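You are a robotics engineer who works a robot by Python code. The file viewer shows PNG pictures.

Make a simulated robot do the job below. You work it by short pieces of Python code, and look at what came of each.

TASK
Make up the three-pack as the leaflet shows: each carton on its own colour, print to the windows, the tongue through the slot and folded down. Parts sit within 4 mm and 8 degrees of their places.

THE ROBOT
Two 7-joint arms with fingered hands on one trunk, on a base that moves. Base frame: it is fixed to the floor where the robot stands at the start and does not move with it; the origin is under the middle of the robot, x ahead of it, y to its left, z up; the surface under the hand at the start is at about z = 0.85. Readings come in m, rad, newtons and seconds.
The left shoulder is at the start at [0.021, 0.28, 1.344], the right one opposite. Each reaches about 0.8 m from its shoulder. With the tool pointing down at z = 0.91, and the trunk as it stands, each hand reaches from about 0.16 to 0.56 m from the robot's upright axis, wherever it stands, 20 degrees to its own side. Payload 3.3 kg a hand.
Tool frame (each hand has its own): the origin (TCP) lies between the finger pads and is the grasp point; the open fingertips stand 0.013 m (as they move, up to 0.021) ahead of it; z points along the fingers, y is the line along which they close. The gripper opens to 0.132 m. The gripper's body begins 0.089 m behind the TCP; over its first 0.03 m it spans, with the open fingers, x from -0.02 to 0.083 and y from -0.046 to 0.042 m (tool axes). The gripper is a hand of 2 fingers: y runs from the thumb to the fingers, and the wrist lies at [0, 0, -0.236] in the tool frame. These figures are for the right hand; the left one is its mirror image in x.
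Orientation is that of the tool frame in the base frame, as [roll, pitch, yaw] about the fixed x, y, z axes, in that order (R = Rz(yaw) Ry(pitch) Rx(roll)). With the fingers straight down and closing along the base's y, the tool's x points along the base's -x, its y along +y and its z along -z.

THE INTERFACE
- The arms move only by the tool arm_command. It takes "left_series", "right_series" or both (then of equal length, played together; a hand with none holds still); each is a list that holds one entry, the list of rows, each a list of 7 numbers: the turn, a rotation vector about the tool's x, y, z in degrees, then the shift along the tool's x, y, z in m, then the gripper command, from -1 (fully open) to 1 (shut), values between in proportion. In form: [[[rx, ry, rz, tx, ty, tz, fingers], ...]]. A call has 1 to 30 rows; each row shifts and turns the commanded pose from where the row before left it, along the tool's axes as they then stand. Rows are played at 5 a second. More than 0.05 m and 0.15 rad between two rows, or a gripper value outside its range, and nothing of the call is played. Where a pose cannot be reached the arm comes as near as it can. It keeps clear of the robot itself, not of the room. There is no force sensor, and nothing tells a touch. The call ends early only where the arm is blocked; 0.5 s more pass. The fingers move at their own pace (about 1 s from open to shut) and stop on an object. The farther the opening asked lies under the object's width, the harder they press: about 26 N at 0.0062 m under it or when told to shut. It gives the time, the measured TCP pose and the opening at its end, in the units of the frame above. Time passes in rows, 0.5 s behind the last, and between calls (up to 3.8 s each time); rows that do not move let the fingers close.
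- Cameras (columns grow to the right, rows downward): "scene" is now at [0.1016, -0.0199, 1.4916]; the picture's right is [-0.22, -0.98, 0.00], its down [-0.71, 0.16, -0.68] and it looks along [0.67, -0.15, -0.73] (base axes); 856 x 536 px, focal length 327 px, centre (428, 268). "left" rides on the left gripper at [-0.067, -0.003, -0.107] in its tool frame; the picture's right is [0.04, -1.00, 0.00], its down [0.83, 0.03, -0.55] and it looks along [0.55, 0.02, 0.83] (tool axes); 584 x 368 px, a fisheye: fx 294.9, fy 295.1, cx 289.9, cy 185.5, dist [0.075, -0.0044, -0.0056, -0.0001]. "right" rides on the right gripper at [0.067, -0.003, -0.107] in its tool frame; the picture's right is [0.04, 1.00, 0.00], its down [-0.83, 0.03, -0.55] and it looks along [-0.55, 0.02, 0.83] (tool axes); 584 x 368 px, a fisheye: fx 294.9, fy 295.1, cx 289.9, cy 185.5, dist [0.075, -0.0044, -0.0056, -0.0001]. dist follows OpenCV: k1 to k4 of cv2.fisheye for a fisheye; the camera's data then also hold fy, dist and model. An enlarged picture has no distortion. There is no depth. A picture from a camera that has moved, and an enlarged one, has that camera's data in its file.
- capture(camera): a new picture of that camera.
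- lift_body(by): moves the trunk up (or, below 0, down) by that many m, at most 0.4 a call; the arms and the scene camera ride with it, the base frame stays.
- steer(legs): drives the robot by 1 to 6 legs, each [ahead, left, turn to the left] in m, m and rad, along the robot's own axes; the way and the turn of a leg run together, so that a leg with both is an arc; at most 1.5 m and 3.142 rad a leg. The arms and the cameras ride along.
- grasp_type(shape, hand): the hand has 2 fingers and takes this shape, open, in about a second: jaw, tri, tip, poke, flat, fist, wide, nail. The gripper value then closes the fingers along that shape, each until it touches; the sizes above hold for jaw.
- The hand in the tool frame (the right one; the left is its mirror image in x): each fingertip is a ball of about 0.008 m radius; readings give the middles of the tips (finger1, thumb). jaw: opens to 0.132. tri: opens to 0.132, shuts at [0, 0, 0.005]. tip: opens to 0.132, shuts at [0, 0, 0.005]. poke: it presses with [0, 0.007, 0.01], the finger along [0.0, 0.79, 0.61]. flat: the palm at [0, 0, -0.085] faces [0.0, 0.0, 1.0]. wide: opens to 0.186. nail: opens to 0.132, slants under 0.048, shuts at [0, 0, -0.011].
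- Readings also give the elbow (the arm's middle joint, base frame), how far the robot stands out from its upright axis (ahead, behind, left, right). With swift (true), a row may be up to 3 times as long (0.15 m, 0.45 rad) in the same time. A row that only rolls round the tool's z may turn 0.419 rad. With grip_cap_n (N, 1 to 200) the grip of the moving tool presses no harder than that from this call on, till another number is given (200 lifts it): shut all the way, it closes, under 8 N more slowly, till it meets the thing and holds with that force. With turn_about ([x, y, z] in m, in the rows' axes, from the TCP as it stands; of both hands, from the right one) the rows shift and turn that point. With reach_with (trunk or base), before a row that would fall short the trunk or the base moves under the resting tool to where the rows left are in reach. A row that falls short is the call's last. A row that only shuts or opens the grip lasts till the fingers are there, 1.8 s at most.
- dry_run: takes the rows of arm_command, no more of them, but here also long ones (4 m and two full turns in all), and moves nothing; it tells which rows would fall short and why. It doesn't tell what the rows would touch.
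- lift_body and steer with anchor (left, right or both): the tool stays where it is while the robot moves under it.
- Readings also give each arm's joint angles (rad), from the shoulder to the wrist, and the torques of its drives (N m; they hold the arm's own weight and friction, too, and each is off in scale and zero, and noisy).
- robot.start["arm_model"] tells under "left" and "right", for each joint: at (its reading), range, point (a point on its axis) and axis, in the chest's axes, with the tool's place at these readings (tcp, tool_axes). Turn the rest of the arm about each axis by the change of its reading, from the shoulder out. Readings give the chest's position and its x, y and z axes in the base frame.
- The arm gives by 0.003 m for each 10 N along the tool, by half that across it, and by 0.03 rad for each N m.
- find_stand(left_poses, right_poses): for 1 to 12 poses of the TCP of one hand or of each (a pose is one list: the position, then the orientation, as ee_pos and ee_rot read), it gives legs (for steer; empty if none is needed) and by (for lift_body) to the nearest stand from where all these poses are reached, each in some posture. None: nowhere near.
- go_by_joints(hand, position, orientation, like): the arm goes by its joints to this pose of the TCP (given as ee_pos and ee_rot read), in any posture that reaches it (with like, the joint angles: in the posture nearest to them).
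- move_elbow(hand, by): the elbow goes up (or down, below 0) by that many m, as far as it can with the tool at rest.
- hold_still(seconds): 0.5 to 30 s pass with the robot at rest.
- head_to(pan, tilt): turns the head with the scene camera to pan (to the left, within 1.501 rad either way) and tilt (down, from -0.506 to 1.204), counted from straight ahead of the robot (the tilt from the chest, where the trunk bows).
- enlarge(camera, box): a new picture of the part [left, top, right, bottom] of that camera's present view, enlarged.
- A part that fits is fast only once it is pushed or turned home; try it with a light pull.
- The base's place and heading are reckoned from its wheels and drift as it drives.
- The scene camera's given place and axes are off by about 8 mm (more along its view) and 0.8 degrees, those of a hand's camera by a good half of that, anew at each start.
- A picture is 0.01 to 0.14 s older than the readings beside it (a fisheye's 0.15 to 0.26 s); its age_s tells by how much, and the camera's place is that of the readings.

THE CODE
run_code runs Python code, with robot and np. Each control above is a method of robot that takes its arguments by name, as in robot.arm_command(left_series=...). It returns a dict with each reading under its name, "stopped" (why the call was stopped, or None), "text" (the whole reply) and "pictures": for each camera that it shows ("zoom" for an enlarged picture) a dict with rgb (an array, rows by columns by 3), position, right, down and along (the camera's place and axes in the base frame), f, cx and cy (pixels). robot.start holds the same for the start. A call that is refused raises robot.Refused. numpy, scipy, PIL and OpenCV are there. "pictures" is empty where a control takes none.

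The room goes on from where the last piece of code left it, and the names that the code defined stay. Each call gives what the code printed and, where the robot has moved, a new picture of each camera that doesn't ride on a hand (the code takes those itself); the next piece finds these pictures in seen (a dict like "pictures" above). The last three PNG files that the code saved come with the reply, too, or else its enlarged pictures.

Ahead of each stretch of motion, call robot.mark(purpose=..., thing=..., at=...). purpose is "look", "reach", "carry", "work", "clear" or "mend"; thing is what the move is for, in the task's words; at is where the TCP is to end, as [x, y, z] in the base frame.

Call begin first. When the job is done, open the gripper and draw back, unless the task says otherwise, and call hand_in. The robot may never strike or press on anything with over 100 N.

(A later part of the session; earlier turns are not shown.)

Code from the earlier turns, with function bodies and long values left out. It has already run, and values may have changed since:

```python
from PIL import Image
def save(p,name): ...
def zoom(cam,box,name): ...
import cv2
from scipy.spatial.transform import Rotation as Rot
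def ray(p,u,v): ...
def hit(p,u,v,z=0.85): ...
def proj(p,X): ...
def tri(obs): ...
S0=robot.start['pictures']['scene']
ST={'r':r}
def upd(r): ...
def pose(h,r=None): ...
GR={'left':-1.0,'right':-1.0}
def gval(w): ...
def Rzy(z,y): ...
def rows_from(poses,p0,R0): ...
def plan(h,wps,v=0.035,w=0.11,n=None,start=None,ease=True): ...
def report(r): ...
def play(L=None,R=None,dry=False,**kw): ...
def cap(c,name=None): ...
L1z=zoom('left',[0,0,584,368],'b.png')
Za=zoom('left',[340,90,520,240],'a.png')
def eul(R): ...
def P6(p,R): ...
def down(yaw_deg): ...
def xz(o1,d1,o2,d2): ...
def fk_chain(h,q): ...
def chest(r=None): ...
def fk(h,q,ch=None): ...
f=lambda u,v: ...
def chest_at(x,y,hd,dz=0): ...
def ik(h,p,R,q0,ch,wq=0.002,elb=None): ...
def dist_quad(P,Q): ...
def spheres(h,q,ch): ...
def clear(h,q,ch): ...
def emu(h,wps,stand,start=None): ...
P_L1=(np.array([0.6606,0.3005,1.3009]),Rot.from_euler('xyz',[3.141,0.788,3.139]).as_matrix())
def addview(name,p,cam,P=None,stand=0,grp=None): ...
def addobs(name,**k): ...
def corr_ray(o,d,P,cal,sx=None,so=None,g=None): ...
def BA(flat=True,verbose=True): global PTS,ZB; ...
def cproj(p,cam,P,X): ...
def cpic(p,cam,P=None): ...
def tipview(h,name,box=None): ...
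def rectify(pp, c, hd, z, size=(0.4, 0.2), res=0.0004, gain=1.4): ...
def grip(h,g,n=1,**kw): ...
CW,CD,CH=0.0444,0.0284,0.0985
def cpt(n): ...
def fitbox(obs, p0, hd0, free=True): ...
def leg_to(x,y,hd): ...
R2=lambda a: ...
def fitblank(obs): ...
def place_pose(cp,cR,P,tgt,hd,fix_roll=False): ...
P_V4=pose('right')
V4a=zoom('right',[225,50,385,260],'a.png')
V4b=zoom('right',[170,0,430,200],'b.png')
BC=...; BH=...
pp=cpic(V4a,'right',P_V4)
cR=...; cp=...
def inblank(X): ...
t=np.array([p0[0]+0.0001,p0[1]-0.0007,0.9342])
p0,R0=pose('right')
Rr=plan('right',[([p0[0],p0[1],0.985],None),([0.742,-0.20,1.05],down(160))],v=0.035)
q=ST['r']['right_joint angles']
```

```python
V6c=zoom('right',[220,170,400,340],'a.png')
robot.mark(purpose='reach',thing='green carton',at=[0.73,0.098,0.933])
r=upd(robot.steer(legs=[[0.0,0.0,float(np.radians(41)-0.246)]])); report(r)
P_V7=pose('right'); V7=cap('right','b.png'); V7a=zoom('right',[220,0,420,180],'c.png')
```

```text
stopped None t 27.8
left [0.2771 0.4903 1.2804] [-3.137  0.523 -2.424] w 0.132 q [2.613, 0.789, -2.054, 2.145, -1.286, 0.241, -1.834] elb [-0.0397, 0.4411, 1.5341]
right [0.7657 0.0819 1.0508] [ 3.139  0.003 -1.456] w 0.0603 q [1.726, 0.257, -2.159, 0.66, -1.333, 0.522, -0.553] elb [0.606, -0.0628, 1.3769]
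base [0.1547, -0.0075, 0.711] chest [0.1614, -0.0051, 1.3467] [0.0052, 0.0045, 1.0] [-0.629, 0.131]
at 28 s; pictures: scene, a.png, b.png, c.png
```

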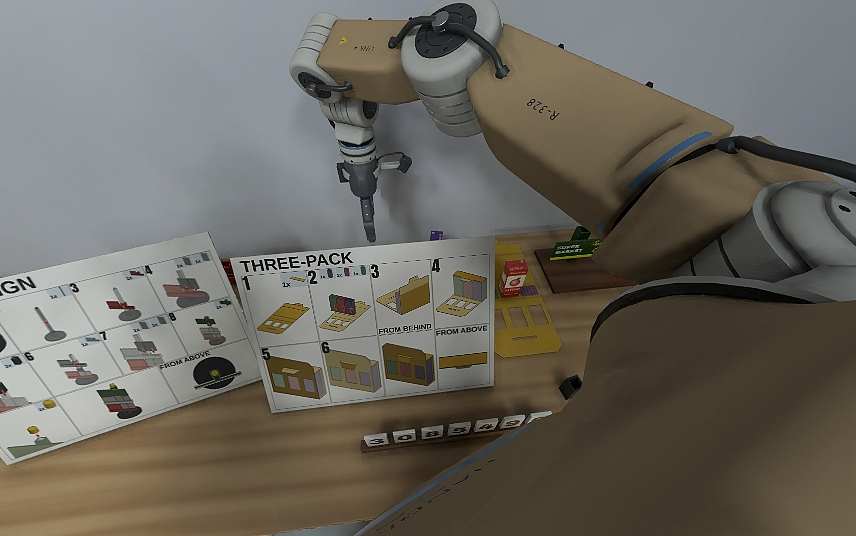

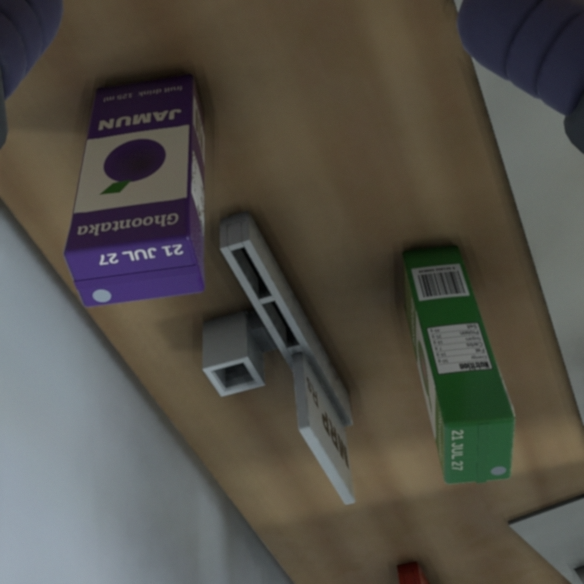

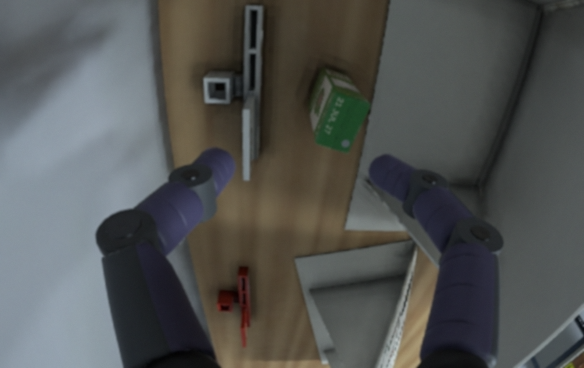

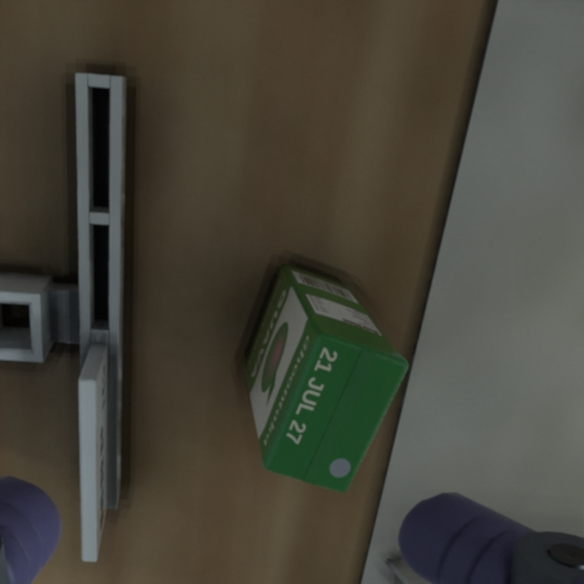

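```python
V7b=zoom('right',[290,55,390,160],'a.png')
pp=cpic(V7a,'right',P_V7)
CH=0.0995
cp,cR=fitbox([(pp,'fLt',316,331),(pp,'bLt',410,363),(pp,'bRt',347,492),(pp,'fRt',265,468),(pp,'fLb',282,264),(pp,'fRb',246,372)],np.array([0.73,0.098,0.850]),170,free=False)
print('mrp',hit(pp,90,560,0.92),hit(pp,90,378,0.92),'leaflet base',hit(pp,497,0,0.853),hit(pp,362,583,0.853))
```

```text
bottom [0.7288 0.0965 0.8499] top [0.7289 0.0963 0.9494] rpy deg [ -0.0772  -0.056  172.3511] rms 2.077676682377521
mrp [0.7993 0.1776 0.92  ] [0.8048 0.1057 0.92  ] leaflet base [ 0.6875 -0.0178  0.853 ] [0.6659 0.2158 0.853 ]
at 28 s; pictures: a.png
```

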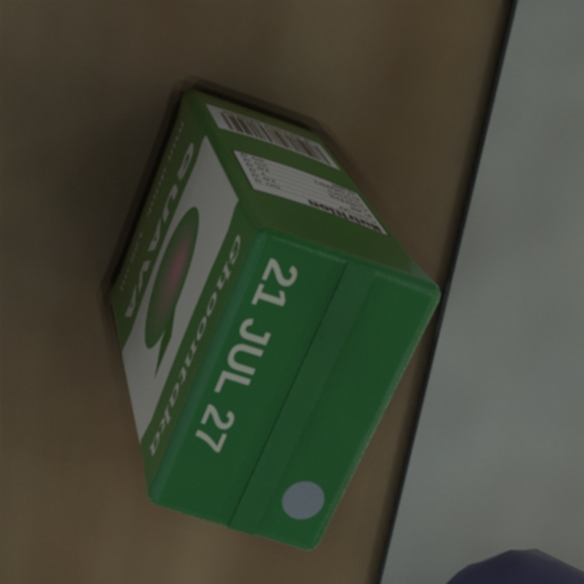

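```python
pp=cpic(V7b,'right',P_V7)
gp_,gR=fitbox([(pp,'fLt',253,226),(pp,'bLt',443,290),(pp,'bRt',315,551),(pp,'fRt',147,502),(pp,'fLb',187,87),(pp,'fRb',110,305)],np.array([0.73,0.098,0.850]),170,free=False)
pp=cpic(Za,'left',P_L1)
pu,pR=fitbox([(pp,'bRt',377,165),(pp,'fRt',421,166),(pp,'fLt',422,229),(pp,'bLt',380,229),(pp,'bRb',301,220),(pp,'bLb',305,268)],np.array([0.826,-0.052,0.850]),95,free=False)
yy,zz=np.meshgrid(np.linspace(-0.03,0.03,300),np.linspace(0.11,-0.01,600))
X=pu+np.stack([np.full_like(yy,CD/2+0.002),yy,zz],-1).reshape(-1,3)@pR.T
m=proj(pp,X).astype(np.float32).reshape(600,300,2)
im=(cv2.remap(Za['rgb'],m[...,0],m[...,1],cv2.INTER_CUBIC)*1.5).clip(0,255).astype(np.uint8)
cv2.circle(im,(150,int((0.11-0.078)/0.12*600)),5,(0,255,0),1); cv2.rectangle(im,(39,52),(261,550),(255,255,0),1)
Image.fromarray(im).save('a.png')
```

```text
bottom [0.7292 0.0965 0.85  ] top [0.7293 0.0964 0.9495] rpy deg [ -0.0534  -0.0474 171.8148] rms 1.6420797118972328
bottom [ 0.825  -0.0545  0.85  ] top [ 0.825  -0.0545  0.9495] rpy deg [-0.0212  0.031  83.2167] rms 1.9768740889753975
at 28 s; pictures: a.png
```

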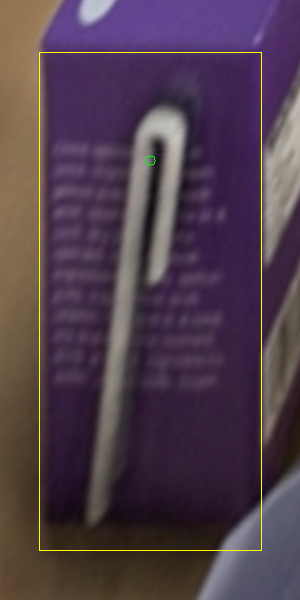

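```python
S7=cpic(cap('scene'),'scene'); S0c=cpic(S0,'scene'); L1c=cpic(L1z,'left',P_L1)
TR=tri([(S0c,423,191),(L1c,553,309),(S7,494,236)]); TL=tri([(S0c,190,232),(S7,230,258),(L1c,305,338)]); print(TR,TL)
print(hit(S7,493,385,0.853),hit(S7,271,412,0.853))
LEAF=np.array([hit(S7,271,412,0.853),hit(S7,493,385,0.853),TR[0],TL[0]])
hdg=171.8
g=gp_+gR[:,0]*0.0026; g[2]=0.933
def simq(h,ps,q=None,ch=None,every=1):
    q=np.array(ST['r'][h+'_joint angles']) if q is None else q; ch=ch or chest(); out=[]
    for p,R,_ in ps:
        q,e=ik(h,p,R,q,ch); out.append((q.round(2),round(e,4),clear(h,q,ch)))
    for o in out[::every]+[out[-1]]: print(*o)
    return q
Rr=plan('right',[([g[0]+0.003,g[1],0.985],down(hdg)),(g,None)],v=0.03)
simq('right',Rr); d=play(R=Rr,dry=True)
```

```text
(array([ 0.6515, -0.138 ,  1.115 ]), [0.0018577832992419862, 0.0005400796629312554, 0.0020979326746244156]) (array([0.6162, 0.2788, 1.1156]), [0.0012020289739580144, 0.0024650064239828073, 0.003247723550397255])
[ 0.5053 -0.1498  0.853 ] [0.4689 0.2711 0.853 ]
[ 1.7   0.26 -2.12  0.68 -1.33  0.48 -0.48] 0.0 (np.float64(0.084), 'hand')
[ 1.65  0.29 -2.03  0.77 -1.31  0.36 -0.32] 0.0 (np.float64(0.062), 'hand')
[ 1.59  0.29 -1.99  0.79 -1.28  0.3  -0.2 ] 0.0 (np.float64(0.051), 'hand')
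[ 1.53  0.27 -2.    0.75 -1.23  0.28 -0.18] 0.0 (np.float64(0.049), 'hand')
[ 1.48  0.25 -2.02  0.7  -1.19  0.29 -0.19] 0.0 (np.float64(0.048), 'hand')
[ 1.46  0.23 -2.03  0.66 -1.17  0.31 -0.19] 0.0 (np.float64(0.049), 'hand')
[ 1.46  0.23 -2.03  0.66 -1.17  0.31 -0.19] 0.0 (np.float64(0.049), 'hand')
every row is in reach
right fingertips at the last pose, as now bent (base frame): [[0.689, 0.103, 0.928], [0.765, 0.092, 0.928]]
at 28 s; pictures: scene
```

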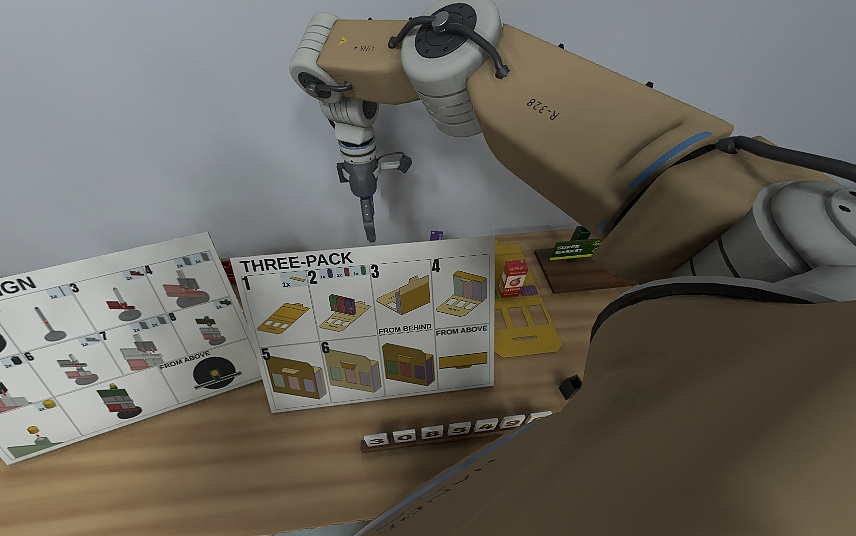

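```python
r=play(R=Rr)
P_G4=pose('right'); G4=zoom('right',[205,50,405,260],'a.png')
```

```text
right err mm [-0.3154  1.0251 -0.8   ] deg [-0.0696 -0.0823  0.2243]
stopped None t 30.1
left [0.2772 0.4904 1.2803] [-3.137  0.523 -2.424] w 0.132 q [2.609, 0.789, -2.056, 2.15, -1.285, 0.234, -1.831] elb [-0.0367, 0.441, 1.5362]
right [0.7263 0.0979 0.9322] [-3.14  -0.001 -1.71 ] w 0.0603 q [1.464, 0.236, -2.044, 0.693, -1.154, 0.298, -0.171] elb [0.599, -0.0543, 1.3088]
base [0.1548, -0.0076, 0.71] chest [0.161, -0.0058, 1.3496] [0.0048, 0.0047, 1.0] [-0.629, 0.131]
at 30 s; pictures: scene, a.png
```

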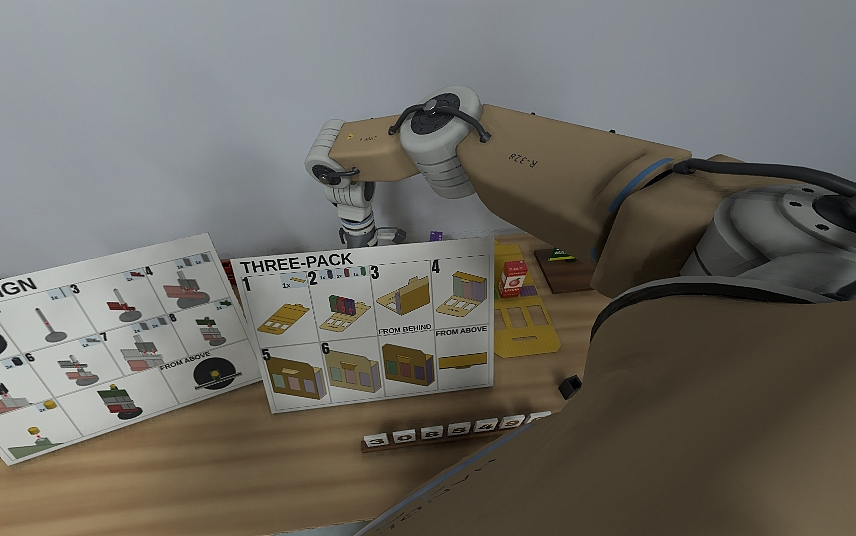

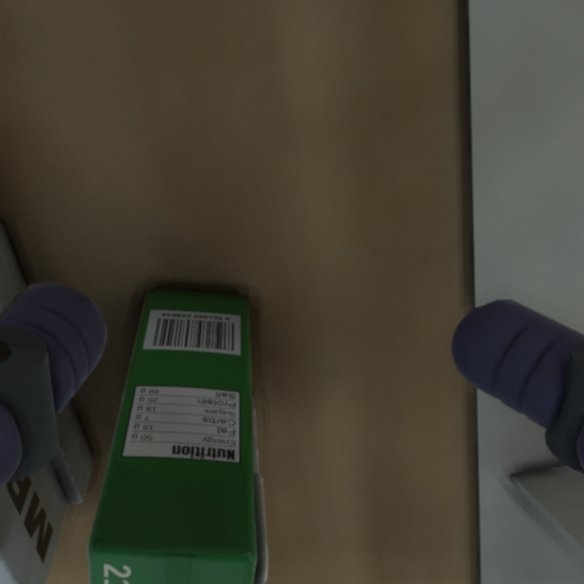

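```python
G4f=cap('right','a.png'); G4b=zoom('right',[180,110,400,368],'b.png')
pp=cpic(G4,'right',P_G4)
print('green bottom',hit(pp,147,289,0.85),hit(pp,250,295,0.85),'top',hit(pp,89,545,0.9495),hit(pp,257,553,0.9495))
print('leaflet base',hit(pp,470,0,0.853),hit(pp,479,583,0.853))
S8=cpic(cap('scene'),'scene'); print(hit(S8,493,385,0.853),hit(S8,271,412,0.853), G4['age_s'])
```

```text
green bottom [0.7635 0.1225 0.85  ] [0.7349 0.1273 0.85  ] top [0.7629 0.1207 0.9495] [0.7348 0.1257 0.9495]
leaflet base [0.6788 0.0572 0.853 ] [0.6626 0.2513 0.853 ]
[ 0.5058 -0.1506  0.853 ] [0.4696 0.272  0.853 ] 0.165
at 30 s; pictures: a.png, b.png
```

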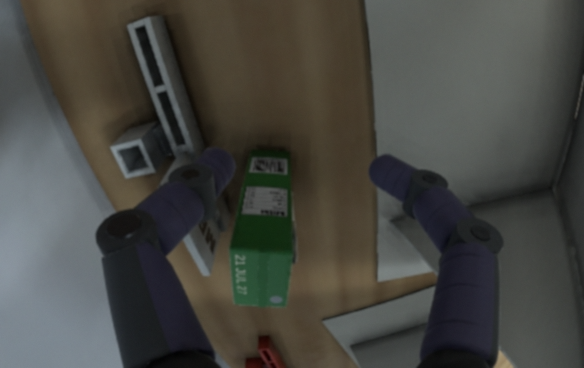

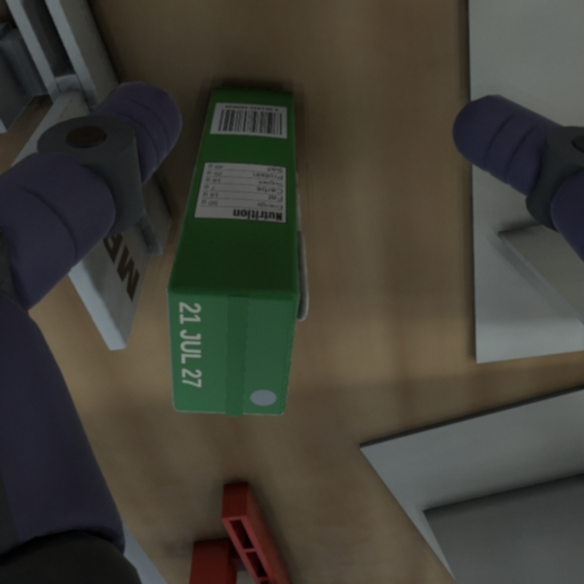

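```python
pp=cpic(G4b,'right',P_G4); p7=cpic(V7a,'right',P_V7)
print('mrp far top',tri([(pp,118,349),(p7,90,560)]))
f4=cpic(G4f,'right',P_G4); f7=cpic(V7,'right',P_V7)
print('mrp rail near end',tri([(f4,143,21),(f7,254,7)]),'socket',tri([(f4,131,157),(f7,217,89)]))
print('leaflet base corner',hit(f4,378,281,0.853),hit(f7,345,229,0.853))
gp2,gR2=fitbox([(pp,'fLt',168,288),(pp,'bLt',299,292),(pp,'bRt',286,416),(pp,'fRt',172,412),(pp,'fLb',212,87),(pp,'bLb',293,92)],np.array([0.75,0.146,0.850]),170,free=False)
print(ST['r']['text'])
```

```text
mrp far top (array([0.7994, 0.1826, 0.9133]), [0.0005329746502026019, 0.0005329746502025557])
mrp rail near end (array([0.8146, 0.0235, 0.8596]), [0.0005436762656670454, 0.0005436762656670499]) socket (array([0.8398, 0.1038, 0.8792]), [4.112133581419662e-05, 4.112133581420291e-05])
leaflet base corner [0.6584 0.2838 0.853 ] [0.66   0.2844 0.853 ]
bottom [0.7531 0.146  0.8499] top [0.753  0.1458 0.9494] rpy deg [ -0.1225   0.0346 170.1216] rms 2.1401767448756326
time: 30.1
left_ee_pos: [0.2772, 0.4904, 1.2803]
left_ee_rot: [-3.137, 0.523, -2.424]
left_gripper_width: 0.132
left_shape: jaw
left_fingertips: [[0.0002, 0.0739, 0.0047], [0.0011, -0.0748, 0.0051]]
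left_joint angles: [2.609, 0.789, -2.056, 2.15, -1.285, 0.234, -1.831]
left_joint torques: [8.63, -4.3, 4.74, -3.19, 0.24, -0.49, 0.03]
left_elbow: [-0.0367, 0.441, 1.5362]
right_ee_pos: [0.7263, 0.0979, 0.9322]
right_ee_rot: [-3.14, -0.001, -1.71]
right_gripper_width: 0.0603
right_shape: jaw
right_fingertips: [[0.0008, 0.0384, 0.0046], [-0.0002, -0.0387, 0.0054]]
right_joint angles: [1.464, 0.236, -2.044, 0.693, -1.154, 0.298, -0.171]
right_joint torques: [15.58, 0.16, 2.47, -1.77, 0.02, 0.1, -0.03]
right_elbow: [0.599, -0.0543, 1.3088]
right joints allow a turn about the tool's z of: [3.84, -3.142]
trunk travel left (down, up): [-0.629, 0.131]
robot x, y, heading: [0.1548, -0.0076, 0.71]
stands out: [0.558, 0.292, 0.541, 0.396]
chest position: [0.161, -0.0058, 1.3496]
chest axes: [[0.758, 0.6522, -0.0067], [-0.6522, 0.7581, -0.0004], [0.0048, 0.0047, 1.0]]
head pan, tilt: [-0.749, 0.85]
at 30 s; pictures: none, as the robot has not moved
```

```python
def tilt(hd,t):
    # closing line heading hd; fingers lean by t degrees about the closing line (positive: away from the right hand's camera side)
    return down(hd)@Rot.from_euler('y',-np.radians(t)).as_matrix()
hdg=170.1
g=gp2+gR2[:,0]*0.0026; g[2]=0.937
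wdir=-gR2[:,1]
for t in (0,8,12):
    Rg=tilt(hdg,t); gg=g-Rg[:,2]*0.005+np.array([0,0,-0.005])
    Rr=plan('right',[(gg-wdir*0.046,tilt(hdg,t/2),gval(0.054)),(gg,Rg)],v=0.016)
    print(t,Rg[:,2],gg); simq('right',Rr,every=10); d=play(R=Rr,dry=True)
```

```text
0 [ 0.  0. -1.] [0.7506 0.1465 0.937 ]
[ 1.46  0.16 -2.15  0.55 -1.12  0.43 -0.19] 0.0 (np.float64(0.056), 'wrist')
[ 1.44 -0.   -2.55  0.37 -0.87  0.78  0.08] 0.0175 (np.float64(0.058), 'wrist')
right hand would fall short: row 4, 5, 6 (row 4: joint 3 at its end (1 is at the shoulder); short by 0.006 m and 0.0 rad; another posture of the arm reaches the last pose; with reach_with the robot looks for a place from which the rows are in reach)
right fingertips at the last pose, as now bent (base frame): [[0.714, 0.153, 0.933], [0.789, 0.14, 0.933]]
8 [ 0.0239  0.1371 -0.9903] [0.7504 0.1458 0.937 ]
[ 1.46  0.23 -2.06  0.64 -1.13  0.33 -0.19] 0.0 (np.float64(0.055), 'wrist')
[ 1.43  0.08 -2.3   0.38 -0.91  0.62 -0.08] 0.0 (np.float64(0.066), 'wrist')
every row is in reach
right fingertips at the last pose, as now bent (base frame): [[0.714, 0.153, 0.933], [0.789, 0.139, 0.933]]
12 [ 0.0357  0.2048 -0.9781] [0.7504 0.1455 0.9369]
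[ 1.46  0.26 -2.03  0.69 -1.12  0.3  -0.18] 0.0 (np.float64(0.054), 'wrist')
[ 1.43  0.25 -2.    0.6  -0.97  0.33 -0.18] 0.0 (np.float64(0.061), 'wrist')
every row is in reach
right fingertips at the last pose, as now bent (base frame): [[0.714, 0.153, 0.933], [0.789, 0.14, 0.933]]
at 30 s; pictures: scene
```

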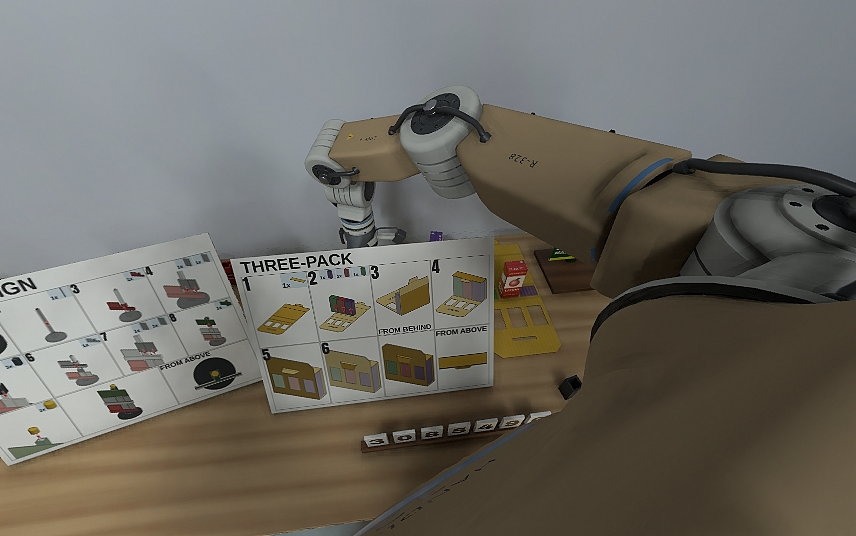

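```python
robot.mark(purpose='mend',thing='green carton',at=list(map(float,gg)))
Rr=plan('right',[(gg-wdir*0.046,tilt(hdg,6)),(gg,Rg)],v=0.016)
r=play(R=Rr)
P_G5=pose('right'); G5=zoom('right',[205,50,405,290],'a.png')
```

```text
right err mm [ 2.5241 -1.0597  1.8093] deg [-0.122   0.1123 -0.2915]
stopped None t 31.7
left [0.2772 0.4906 1.2803] [-3.137  0.523 -2.424] w 0.132 q [2.62, 0.785, -2.051, 2.136, -1.292, 0.251, -1.84] elb [-0.0391, 0.4398, 1.5292]
right [0.7529 0.1444 0.9387] [ 3.14   0.207 -1.749] w 0.0603 q [1.45, 0.286, -1.946, 0.679, -0.998, 0.278, -0.171] elb [0.6064, -0.0674, 1.2996]
base [0.1548, -0.0076, 0.71] chest [0.1611, -0.006, 1.3448] [0.005, 0.005, 1.0] [-0.625, 0.136]
at 32 s; pictures: scene, a.png
```

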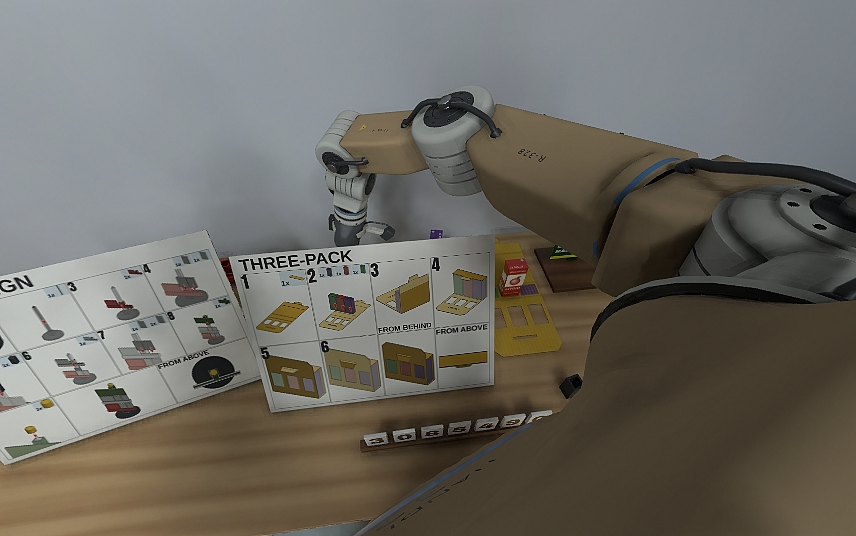

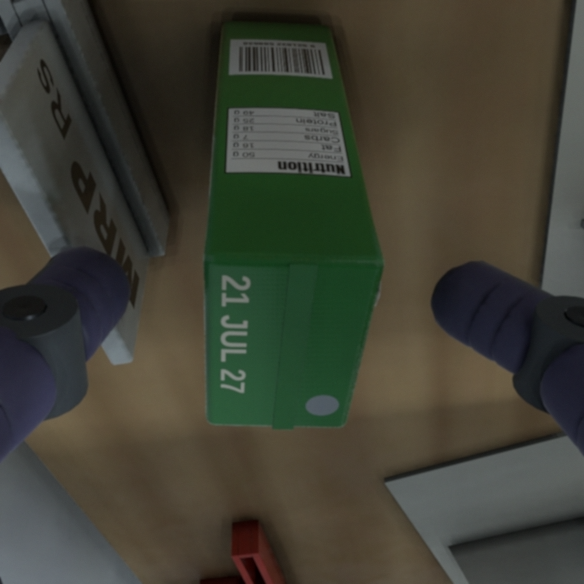

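```python
print(robot.dry_run(right_series=[[[0,0,0,0,0,0,GR['right']]]])['text'])
tp=np.array(ST['r']['right_fingertips'])
print('measured',P_G5[0]+tp@P_G5[1].T); print('commanded',gg+tp@Rg.T)
pp=cpic(G5,'right',P_G5)
gp3,gR3=fitbox([(pp,'fLt',203,258),(pp,'bLt',384,262),(pp,'bRt',345,428),(pp,'fRt',207,425),(pp,'fLb',222,22),(pp,'bLb',331,27)],np.array([0.75,0.146,0.850]),170,free=True)
```

```text
every row is in reach
right fingertips at the last pose, as now bent (base frame): [[0.714, 0.153, 0.933], [0.789, 0.14, 0.933]]
measured [[0.7151 0.1514 0.9341]
 [0.7912 0.1388 0.9334]]
commanded [[0.7126 0.1522 0.9322]
 [0.7887 0.1401 0.9317]]
bottom [0.7529 0.1478 0.8488] top [0.753  0.1466 0.9483] rpy deg [ -0.664   -0.2177 170.2798] rms 1.0472929222617624
at 32 s; pictures: scene
```

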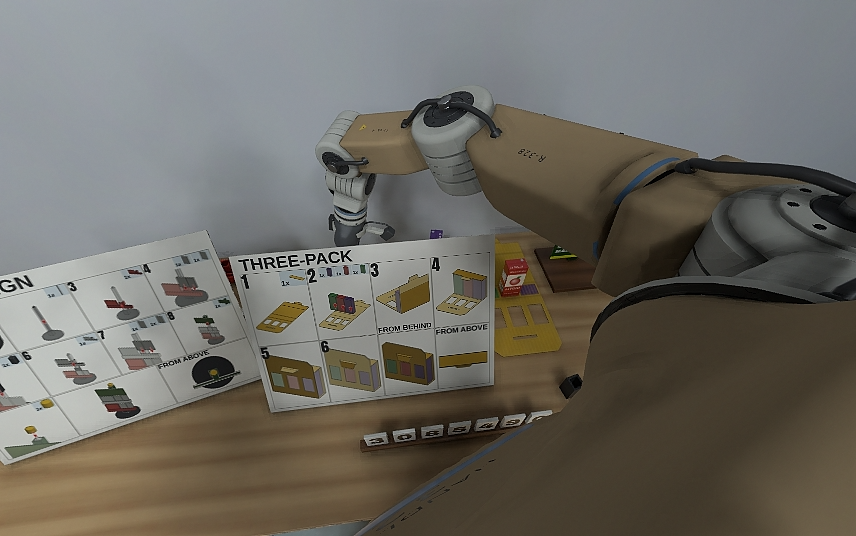

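```python
sh=Rg.T@np.array([-0.001,0.0005,-0.0015])
r=upd(robot.arm_command(right_series=[[[0,0,0,*map(float,sh),GR['right']],[0,0,0,0,0,0,1.0]]],grip_cap_n=14)); GR['right']=1.0; report(r); print(r['right_fingertips'])
CMD={'left':pose('left'),'right':pose('right')}
def resync(*hs):
    for h in hs or ('left','right'): CMD[h]=pose(h)
_plan=plan
def plan(h,wps,**k):
    k.setdefault('start',CMD[h]); return _plan(h,wps,**k)
def play(L=None,R=None,dry=False,quiet=False,**kw):
    ser={}
    N=max(len(L or []),len(R or []))
    for h,ps in (('left',L),('right',R)):
        if ps:
            ps=list(ps)+[ps[-1]]*(N-len(ps)); ser[h]=rows_from(ps,*CMD[h])
    for i in range(0,N,30):
        a={h+'_series':[v[i:i+30]] for h,v in ser.items()}
        if dry:
            d=robot.dry_run(**a); print(d['text']); return d
        r=upd(robot.arm_command(**a,**kw))
        if r['stopped']: break
    for h,ps in (('left',L),('right',R)):
        if ps:
            GR[h]=ps[-1][2]; p,Rm=pose(h); CMD[h]=(np.array(ps[-1][0]),ps[-1][1])
            print(h,'err mm',(p-ps[-1][0])*1000,'deg',np.degrees(Rot.from_matrix(Rm@ps[-1][1].T).as_rotvec()))
            if r['stopped']: resync(h)
    report(r)
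    if r['stopped']: print(r['text'])
    return r
P_G6=pose('right'); G6=zoom('right',[205,50,405,290],'a.png')
```

```text
stopped None t 33.8
left [0.2772 0.4904 1.2803] [-3.137  0.523 -2.424] w 0.132 q [2.62, 0.785, -2.051, 2.136, -1.292, 0.251, -1.84] elb [-0.0391, 0.4398, 1.5292]
right [0.7508 0.1446 0.9372] [ 3.14   0.209 -1.749] w 0.0292 q [1.449, 0.291, -1.941, 0.691, -0.997, 0.267, -0.166] elb [0.6044, -0.0662, 1.2985]
base [0.1548, -0.0076, 0.71] chest [0.1611, -0.0062, 1.3448] [0.0051, 0.0049, 1.0] [-0.625, 0.136]
[[0.0004, 0.0228, 0.005], [0.0003, -0.0208, 0.0038]]
at 34 s; pictures: scene, a.png
```

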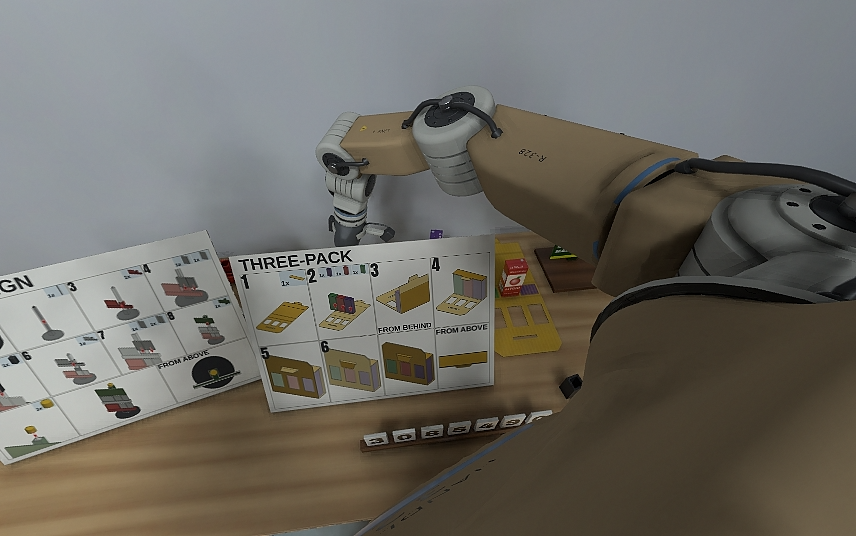

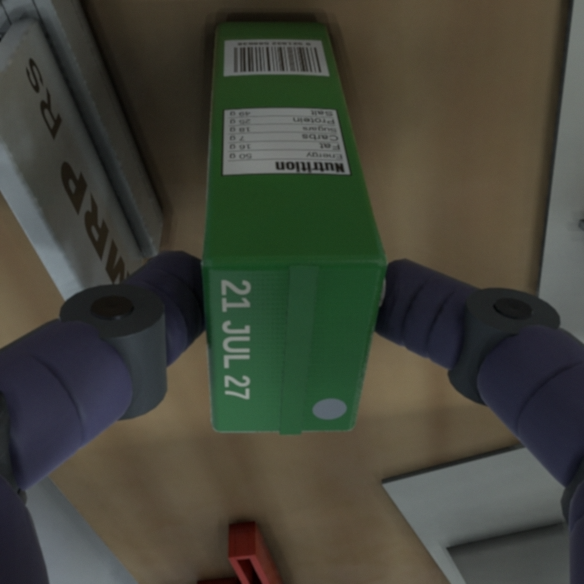

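```python
robot.mark(purpose='carry',thing='green carton',at=[0.727,-0.178,0.939])
p0,R0=CMD['right']
Rr=plan('right',[([0.748,0.135,0.995],tilt(168,12)),([0.765,0.05,1.075],tilt(135,12)),([0.77,-0.08,1.09],tilt(75,12)),([0.74,-0.16,1.06],tilt(22,12)),([0.727,-0.165,1.0],tilt(5,12))],v=0.04,w=0.135)
print(len(Rr)); simq('right',Rr,every=2); d=play(R=Rr,dry=True)
```

```text
25
[ 1.49  0.31 -1.92  0.73 -1.04  0.26 -0.15] 0.0 (np.float64(0.065), 'hand')
[ 1.61  0.47 -1.82  1.02 -1.18  0.14  0.07] 0.0 (np.float64(0.056), 'cam')
[ 1.69  0.62 -1.75  1.22 -1.3   0.06  0.35] 0.0 (np.float64(0.053), 'cam')
[ 1.72  0.73 -1.7   1.36 -1.39 -0.01  0.63] 0.0 (np.float64(0.053), 'cam')
[ 1.74  0.81 -1.7   1.47 -1.45 -0.05  0.9 ] 0.0 (np.float64(0.05), 'cam')
[ 1.83  0.86 -1.81  1.55 -1.45 -0.03  1.18] 0.0 (np.float64(0.049), 'cam')
[ 1.91  0.9  -1.93  1.6  -1.45 -0.    1.44] 0.0 (np.float64(0.051), 'cam')
[ 1.98  0.92 -2.03  1.63 -1.45  0.03  1.69] 0.0 (np.float64(0.053), 'cam')
[ 2.04  0.94 -2.13  1.66 -1.45  0.05  1.93] 0.0 (np.float64(0.052), 'cam')
[ 2.07  0.97 -2.21  1.69 -1.45  0.07  2.18] 0.0 (np.float64(0.049), 'cam')
[ 2.06  0.99 -2.24  1.71 -1.45  0.09  2.43] 0.0 (np.float64(0.045), 'cam')
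[ 1.97  0.99 -2.24  1.68 -1.4   0.08  2.67] 0.0 (np.float64(0.037), 'hand')
[ 1.86  0.98 -2.24  1.64 -1.33  0.06  2.81] 0.0 (np.float64(0.025), 'hand')
[ 1.86  0.98 -2.24  1.64 -1.33  0.06  2.81] 0.0 (np.float64(0.025), 'hand')
every row is in reach
right fingertips at the last pose, as now bent (base frame): [[0.749, -0.163, 0.994], [0.705, -0.167, 0.995]]
at 34 s; pictures: scene
```

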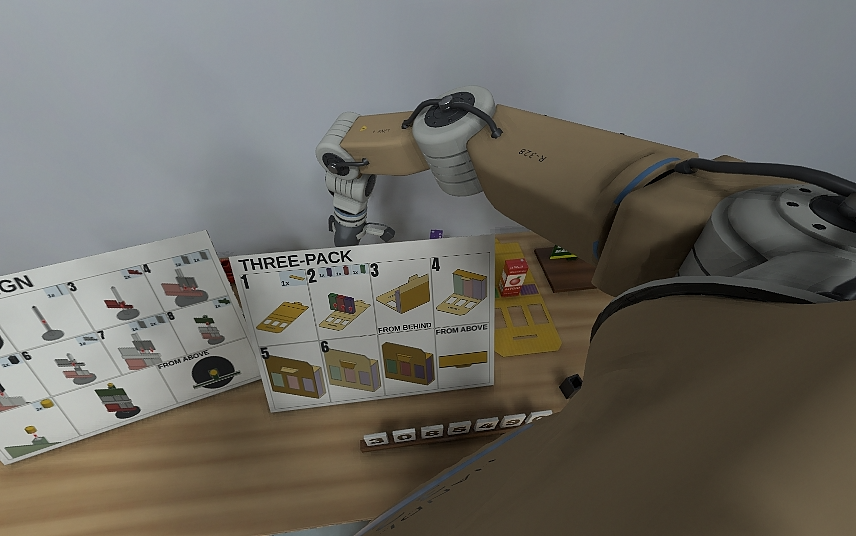

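```python
r=play(R=Rr)
P_H1=pose('right'); H1=cap('right','a.png'); H1a=zoom('right',[205,20,405,290],'b.png')
```

```text
right err mm [-1.8  1.7 -2.3] deg [ 0.0222  0.0353 -0.1252]
stopped None t 40.0
left [0.2772 0.4884 1.2806] [-3.137  0.521 -2.428] w 0.132 q [2.616, 0.784, -2.053, 2.133, -1.292, 0.25, -1.841] elb [-0.0395, 0.4383, 1.5313]
right [ 0.7252 -0.1633  0.9977] [-3.141  0.209  1.656] w 0.0262 q [1.885, 0.979, -2.271, 1.677, -1.318, 0.061, 2.843] elb [0.6393, -0.2693, 1.3809]
base [0.1548, -0.0076, 0.71] chest [0.1616, -0.0079, 1.3437] [0.0053, 0.0036, 1.0] [-0.625, 0.136]
at 40 s; pictures: scene, a.png, b.png
```

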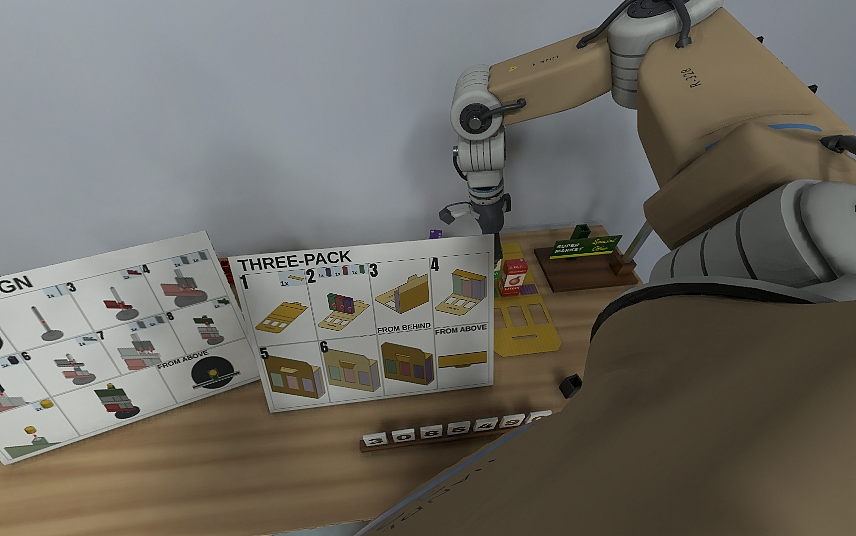

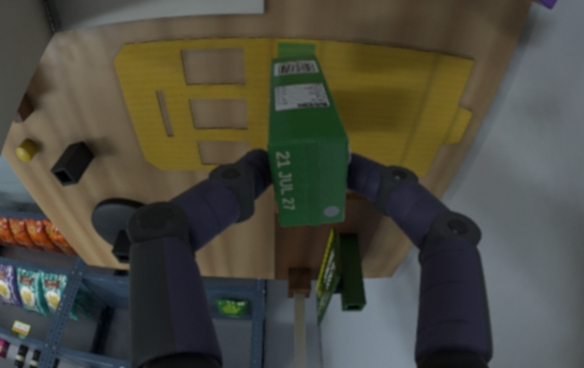

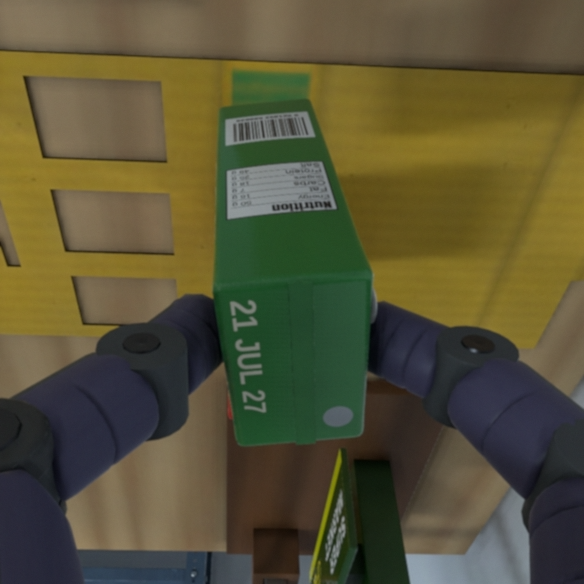

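```python
pp=cpic(H1a,'right',P_H1)
BC,BH=fitblank([(pp,n,*uv) for n,uv in dict(gnL=(232,71),gfL=(309,73),wLnL=(23,76),wLfL=(162,81),wLfR=(168,162),wLnR=(42,158),wMnL=(49,190),wMfL=(170,193),wMfR=(175,255),wMnR=(64,252),wRnL=(70,276),wRnR=(82,325),sfR=(21,267)).items()])
cp,cR=fitbox([(pp,'fLt',213,284),(pp,'bLt',374,273),(pp,'bRt',363,437),(pp,'fRt',236,446),(pp,'fLb',219,107),(pp,'bLb',310,98)],np.array([0.727,-0.165,0.912]),5,free=True)
print('bottom',inblank(cp),'top',inblank(cp+cR[:,2]*CH)); print('in hand',P_H1[1].T@(cp-P_H1[0]))
```

```text
blank [ 0.7276 -0.2256] 5.084710027349448 res mm 0.6359585889167407 scale 1.0026276416778122
bottom [ 0.7211 -0.1663  0.9106] top [ 0.7238 -0.1578  1.0097] rpy deg [-4.5422  2.4908 11.3858] rms 1.2136239765424501
bottom [-1.2263 59.6127 59.0967] top [  2.1935  67.9179 158.1905]
in hand [ 0.0154 -0.0043  0.0857]
at 40 s; pictures: none, as the robot has not moved
```

```python
def place_pose2(cp,cR,P,tgt,hd,roll,pitch):
    Rt=Rot.from_euler('z',hd).as_matrix()@Rot.from_euler('xyz',[roll,pitch,0],degrees=True).as_matrix()
    dR=Rt@cR.T
    return np.array(tgt)+dR@(P[0]-cp),dR@P[1]
tg=np.array([*(BC+R2(BH)@np.array([-0.0008,0.0484+0.004])),0.8515+0.008])
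t,Rt=place_pose2(cp,cR,P_H1,tg,BH,-1.5,1.0); print(t,np.degrees(eul(Rt)))
Rr=plan('right',[(t+np.array([0,0.004,0.025]),Rt),(t,Rt)],v=0.02)
simq('right',Rr,every=2); d=play(R=Rr,dry=True)
if 'every row' in d['text']:
    r=play(R=Rr)
    P_H2=pose('right'); H2a=zoom('right',[205,20,405,290],'a.png'); H2b=zoom('right',[170,0,400,160],'b.png')
```

```text
[ 0.7247 -0.1757  0.9466] [178.8873   8.7816  88.2814]
[ 1.87  0.99 -2.27  1.65 -1.29  0.06  2.84] 0.0 (np.float64(0.025), 'hand')
[ 1.79  1.03 -2.27  1.64 -1.19  0.02  2.89] 0.0 (np.float64(0.023), 'hand')
[ 1.74  1.02 -2.28  1.61 -1.14  0.01  2.88] 0.0 (np.float64(0.024), 'hand')
[ 1.74  1.02 -2.28  1.61 -1.14  0.01  2.88] 0.0 (np.float64(0.024), 'hand')
every row is in reach
right fingertips at the last pose, as now bent (base frame): [[0.746, -0.176, 0.941], [0.705, -0.175, 0.94]]
right err mm [-1.5243  0.7252  0.2565] deg [-0.103  -0.1198 -0.0841]
stopped None t 41.5
left [0.2773 0.4879 1.2811] [-3.136  0.521 -2.428] w 0.132 q [2.623, 0.782, -2.049, 2.126, -1.295, 0.258, -1.847] elb [-0.0365, 0.439, 1.5305]
right [ 0.7232 -0.175   0.9469] [3.12  0.155 1.539] w 0.0262 q [1.693, 1.061, -2.169, 1.634, -1.216, -0.037, 2.875] elb [0.638, -0.2855, 1.3457]
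base [0.1548, -0.0076, 0.71] chest [0.1615, -0.009, 1.3399] [0.0053, 0.0034, 1.0] [-0.625, 0.136]
at 41 s; pictures: scene, a.png, b.png
```

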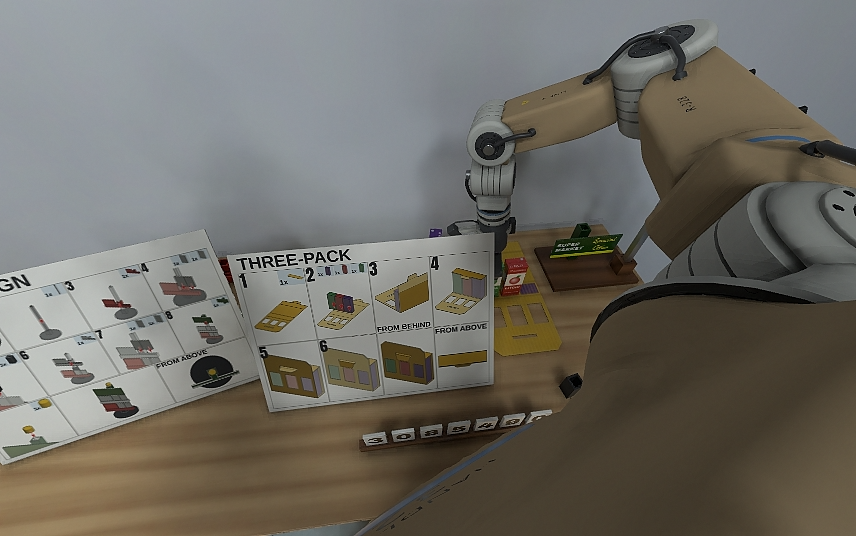

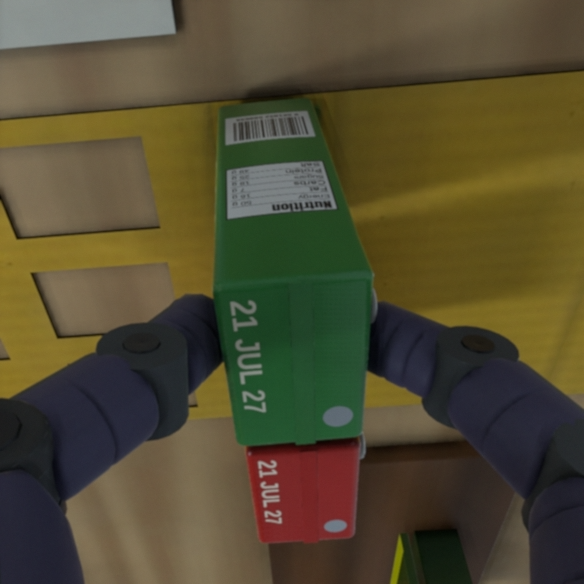

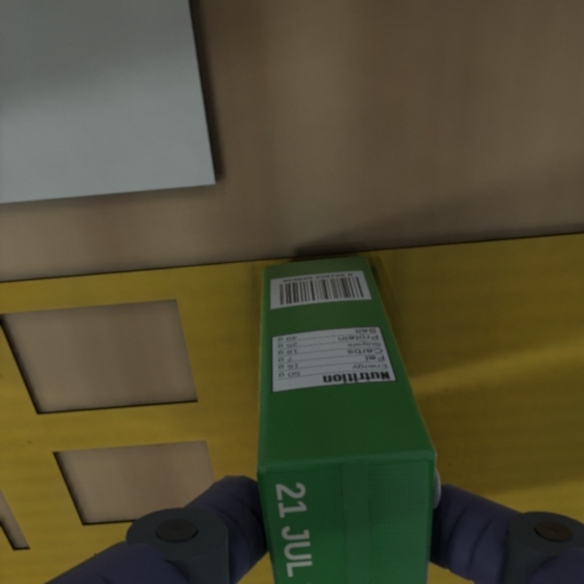

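```python
pp=cpic(H2b,'right',P_H2)
BC,BH=fitblank([(pp,n,*uv) for n,uv in dict(wLfL=(175,300),wLfR=(197,402),wLnR=(36,414),wMnL=(52,452),wMfL=(205,441),wMnR=(82,525),sfR=(29,548)).items()])
pp=cpic(H2a,'right',P_H2)
cp,cR=fitbox([(pp,'fLt',213,284),(pp,'bLt',374,273),(pp,'bRt',363,437),(pp,'fRt',236,446),(pp,'fLb',219,107),(pp,'bLb',310,98)],np.array([0.727,-0.175,0.859]),5,free=True)
print('bottom',inblank(cp),'top',inblank(cp+cR[:,2]*CH))
print('red top',[inblank(hit(pp,*a,0.950)) for a in [(260,543),(356,537),(247,450),(360,442)]])
```

```text
blank [ 0.7273 -0.2264] 4.750847162873209 res mm 0.5656406852277973 scale 0.9943105132636968
bottom [ 0.721  -0.1736  0.8585] top [ 0.7224 -0.1708  0.9579] rpy deg [-1.4961  0.9309  4.9144] rms 1.2159936822641082
bottom [-1.9458 53.1832  6.9301] top [ -0.3372  55.7857 106.3831]
red top [array([-12.6844, -24.4237,  98.458 ]), array([ 16.9879, -24.25  ,  98.458 ]), array([-13.0835,  21.4199,  98.458 ]), array([15.6754, 21.733 , 98.458 ])]
at 41 s; pictures: none, as the robot has not moved
```

```python
p0,R0=CMD['right']
dv=R2(BH)@np.array([0.0003,-0.0038])
t=p0+np.array([*dv,-0.0075])
r=play(R=[(p0+np.array([*(dv*0.7),-0.002]),R0,1.0),(p0+np.array([*dv,-0.005]),R0,1.0),(t,R0,1.0)])
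H3=zoom('right',[205,20,405,290],'a.png')
robot.mark(purpose='clear',thing='green carton',at=[0.73,-0.17,1.0])
r=grip('right',gval(0.06))
P_H4=pose('right'); H4=zoom('right',[205,20,405,290],'b.png')
```

```text
right err mm [-0.838  -1.0127  0.0565] deg [-0.214  -0.0031 -0.1017]
stopped None t 42.4
left [0.2772 0.4882 1.2808] [-3.137  0.521 -2.428] w 0.132 q [2.621, 0.782, -2.051, 2.126, -1.293, 0.257, -1.847] elb [-0.0365, 0.439, 1.5305]
right [ 0.7245 -0.1805  0.9392] [3.122 0.157 1.539] w 0.0262 q [1.672, 1.065, -2.173, 1.616, -1.197, -0.04, 2.855] elb [0.6367, -0.2884, 1.3424]
base [0.1548, -0.0076, 0.71] chest [0.1614, -0.0089, 1.3401] [0.0053, 0.0035, 1.0] [-0.625, 0.136]
stopped None t 43.5
left [0.2771 0.4883 1.2807] [-3.137  0.521 -2.428] w 0.132 q [2.621, 0.782, -2.051, 2.126, -1.293, 0.257, -1.847] elb [-0.0365, 0.439, 1.5305]
right [ 0.7255 -0.1788  0.9401] [3.12  0.157 1.539] w 0.0607 q [1.672, 1.065, -2.173, 1.616, -1.196, -0.04, 2.855] elb [0.6367, -0.2884, 1.3424]
base [0.1548, -0.0076, 0.71] chest [0.1613, -0.0088, 1.3401] [0.0052, 0.0036, 1.0] [-0.625, 0.136]
[[0.0004, 0.0375, 0.005], [0.0001, -0.0392, 0.0047]]
at 44 s; pictures: scene, a.png, b.png
```

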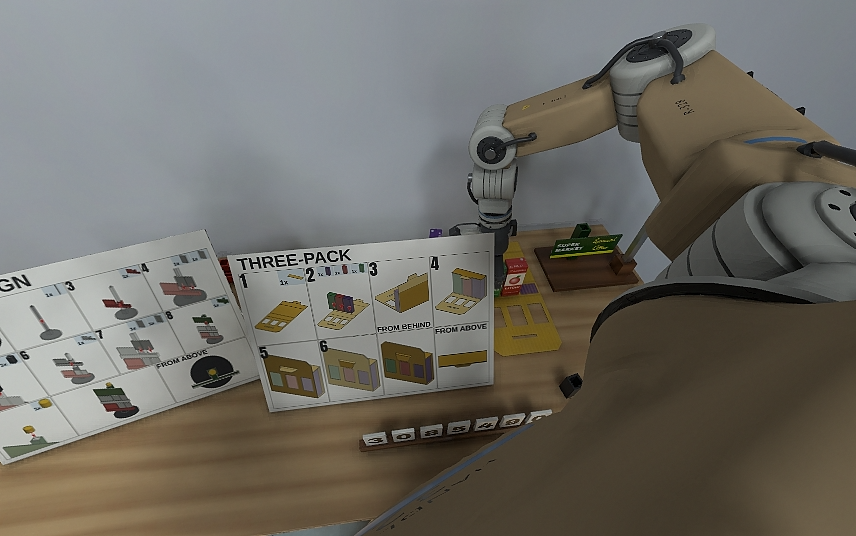

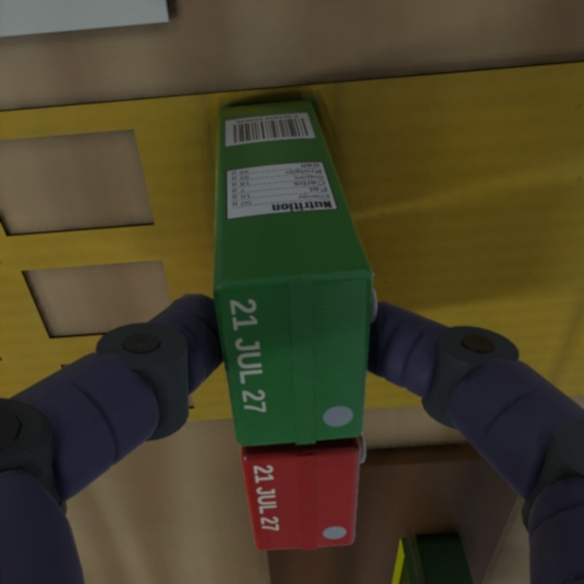

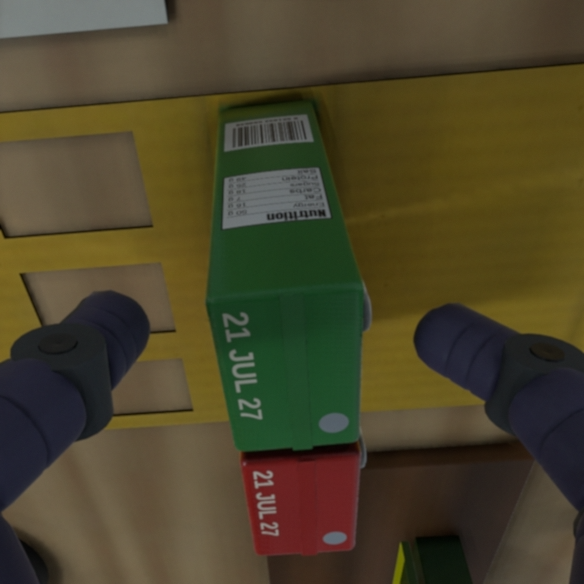

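```python
pp=cpic(H4,'right',P_H4)
BC,BH=fitblank([(pp,n,*uv) for n,uv in dict(wLfL=(132,131),wLfR=(153,227),wLnR=(4,238),wMnL=(20,273),wMfL=(161,263),wMfR=(176,331),wRfL=(182,358),wRfR=(192,410)).items()])
cp,cR=fitbox([(pp,'fLt',206,296),(pp,'bLt',364,286),(pp,'bRt',359,444),(pp,'fRt',234,452),(pp,'fLb',219,109),(pp,'bLb',311,100)],np.array([0.727,-0.178,0.852]),5,free=False)
print('green',inblank(cp))
print('edge',inblank(hit(pp,219,109,ZB)),inblank(hit(pp,311,100,ZB)))
p0,R0=CMD['right']
Rr=plan('right',[([0.735,-0.175,0.99],tilt(2,6)),([0.785,-0.115,1.045],tilt(45,0)),([0.822,-0.056,1.02],tilt(83,0))],v=0.04,w=0.135)
print(len(Rr)); simq('right',Rr,every=2); d=play(R=Rr,dry=True)
```

```text
blank [ 0.7277 -0.2264] 5.119016809332323 res mm 0.4931794702687231 scale 0.9942115402662466
bottom [ 0.7228 -0.1782  0.8518] top [ 0.7228 -0.178   0.9513] rpy deg [-0.095   0.0088  6.0768] rms 1.590017528395938
green [-0.494  48.4663  0.3075]
edge [-15.2552  69.8903   0.    ] [13.2208 70.2726  0.    ]
14
[ 1.73  1.08 -2.16  1.61 -1.24 -0.    2.81] 0.0 (np.float64(0.029), 'hand')
[ 1.86  1.1  -2.14  1.59 -1.33  0.08  2.57] 0.0 (np.float64(0.045), 'hand')
[ 1.92  1.04 -2.15  1.5  -1.34  0.16  2.28] 0.0 (np.float64(0.06), 'cam')
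[ 1.93  0.96 -2.18  1.38 -1.32  0.25  1.99] 0.0 (np.float64(0.07), 'cam')
[ 1.91  0.86 -2.23  1.23 -1.27  0.34  1.71] 0.0 (np.float64(0.075), 'cam')
[ 1.87  0.73 -2.3   1.08 -1.2   0.44  1.45] 0.0 (np.float64(0.078), 'cam')
[ 1.81  0.62 -2.39  0.93 -1.11  0.55  1.24] 0.0 (np.float64(0.083), 'cam')
[ 1.8   0.59 -2.41  0.9  -1.09  0.58  1.2 ] 0.0 (np.float64(0.084), 'cam')
every row is in reach
right fingertips at the last pose, as now bent (base frame): [[0.826, -0.017, 1.014], [0.816, -0.094, 1.014]]
at 44 s; pictures: scene
```

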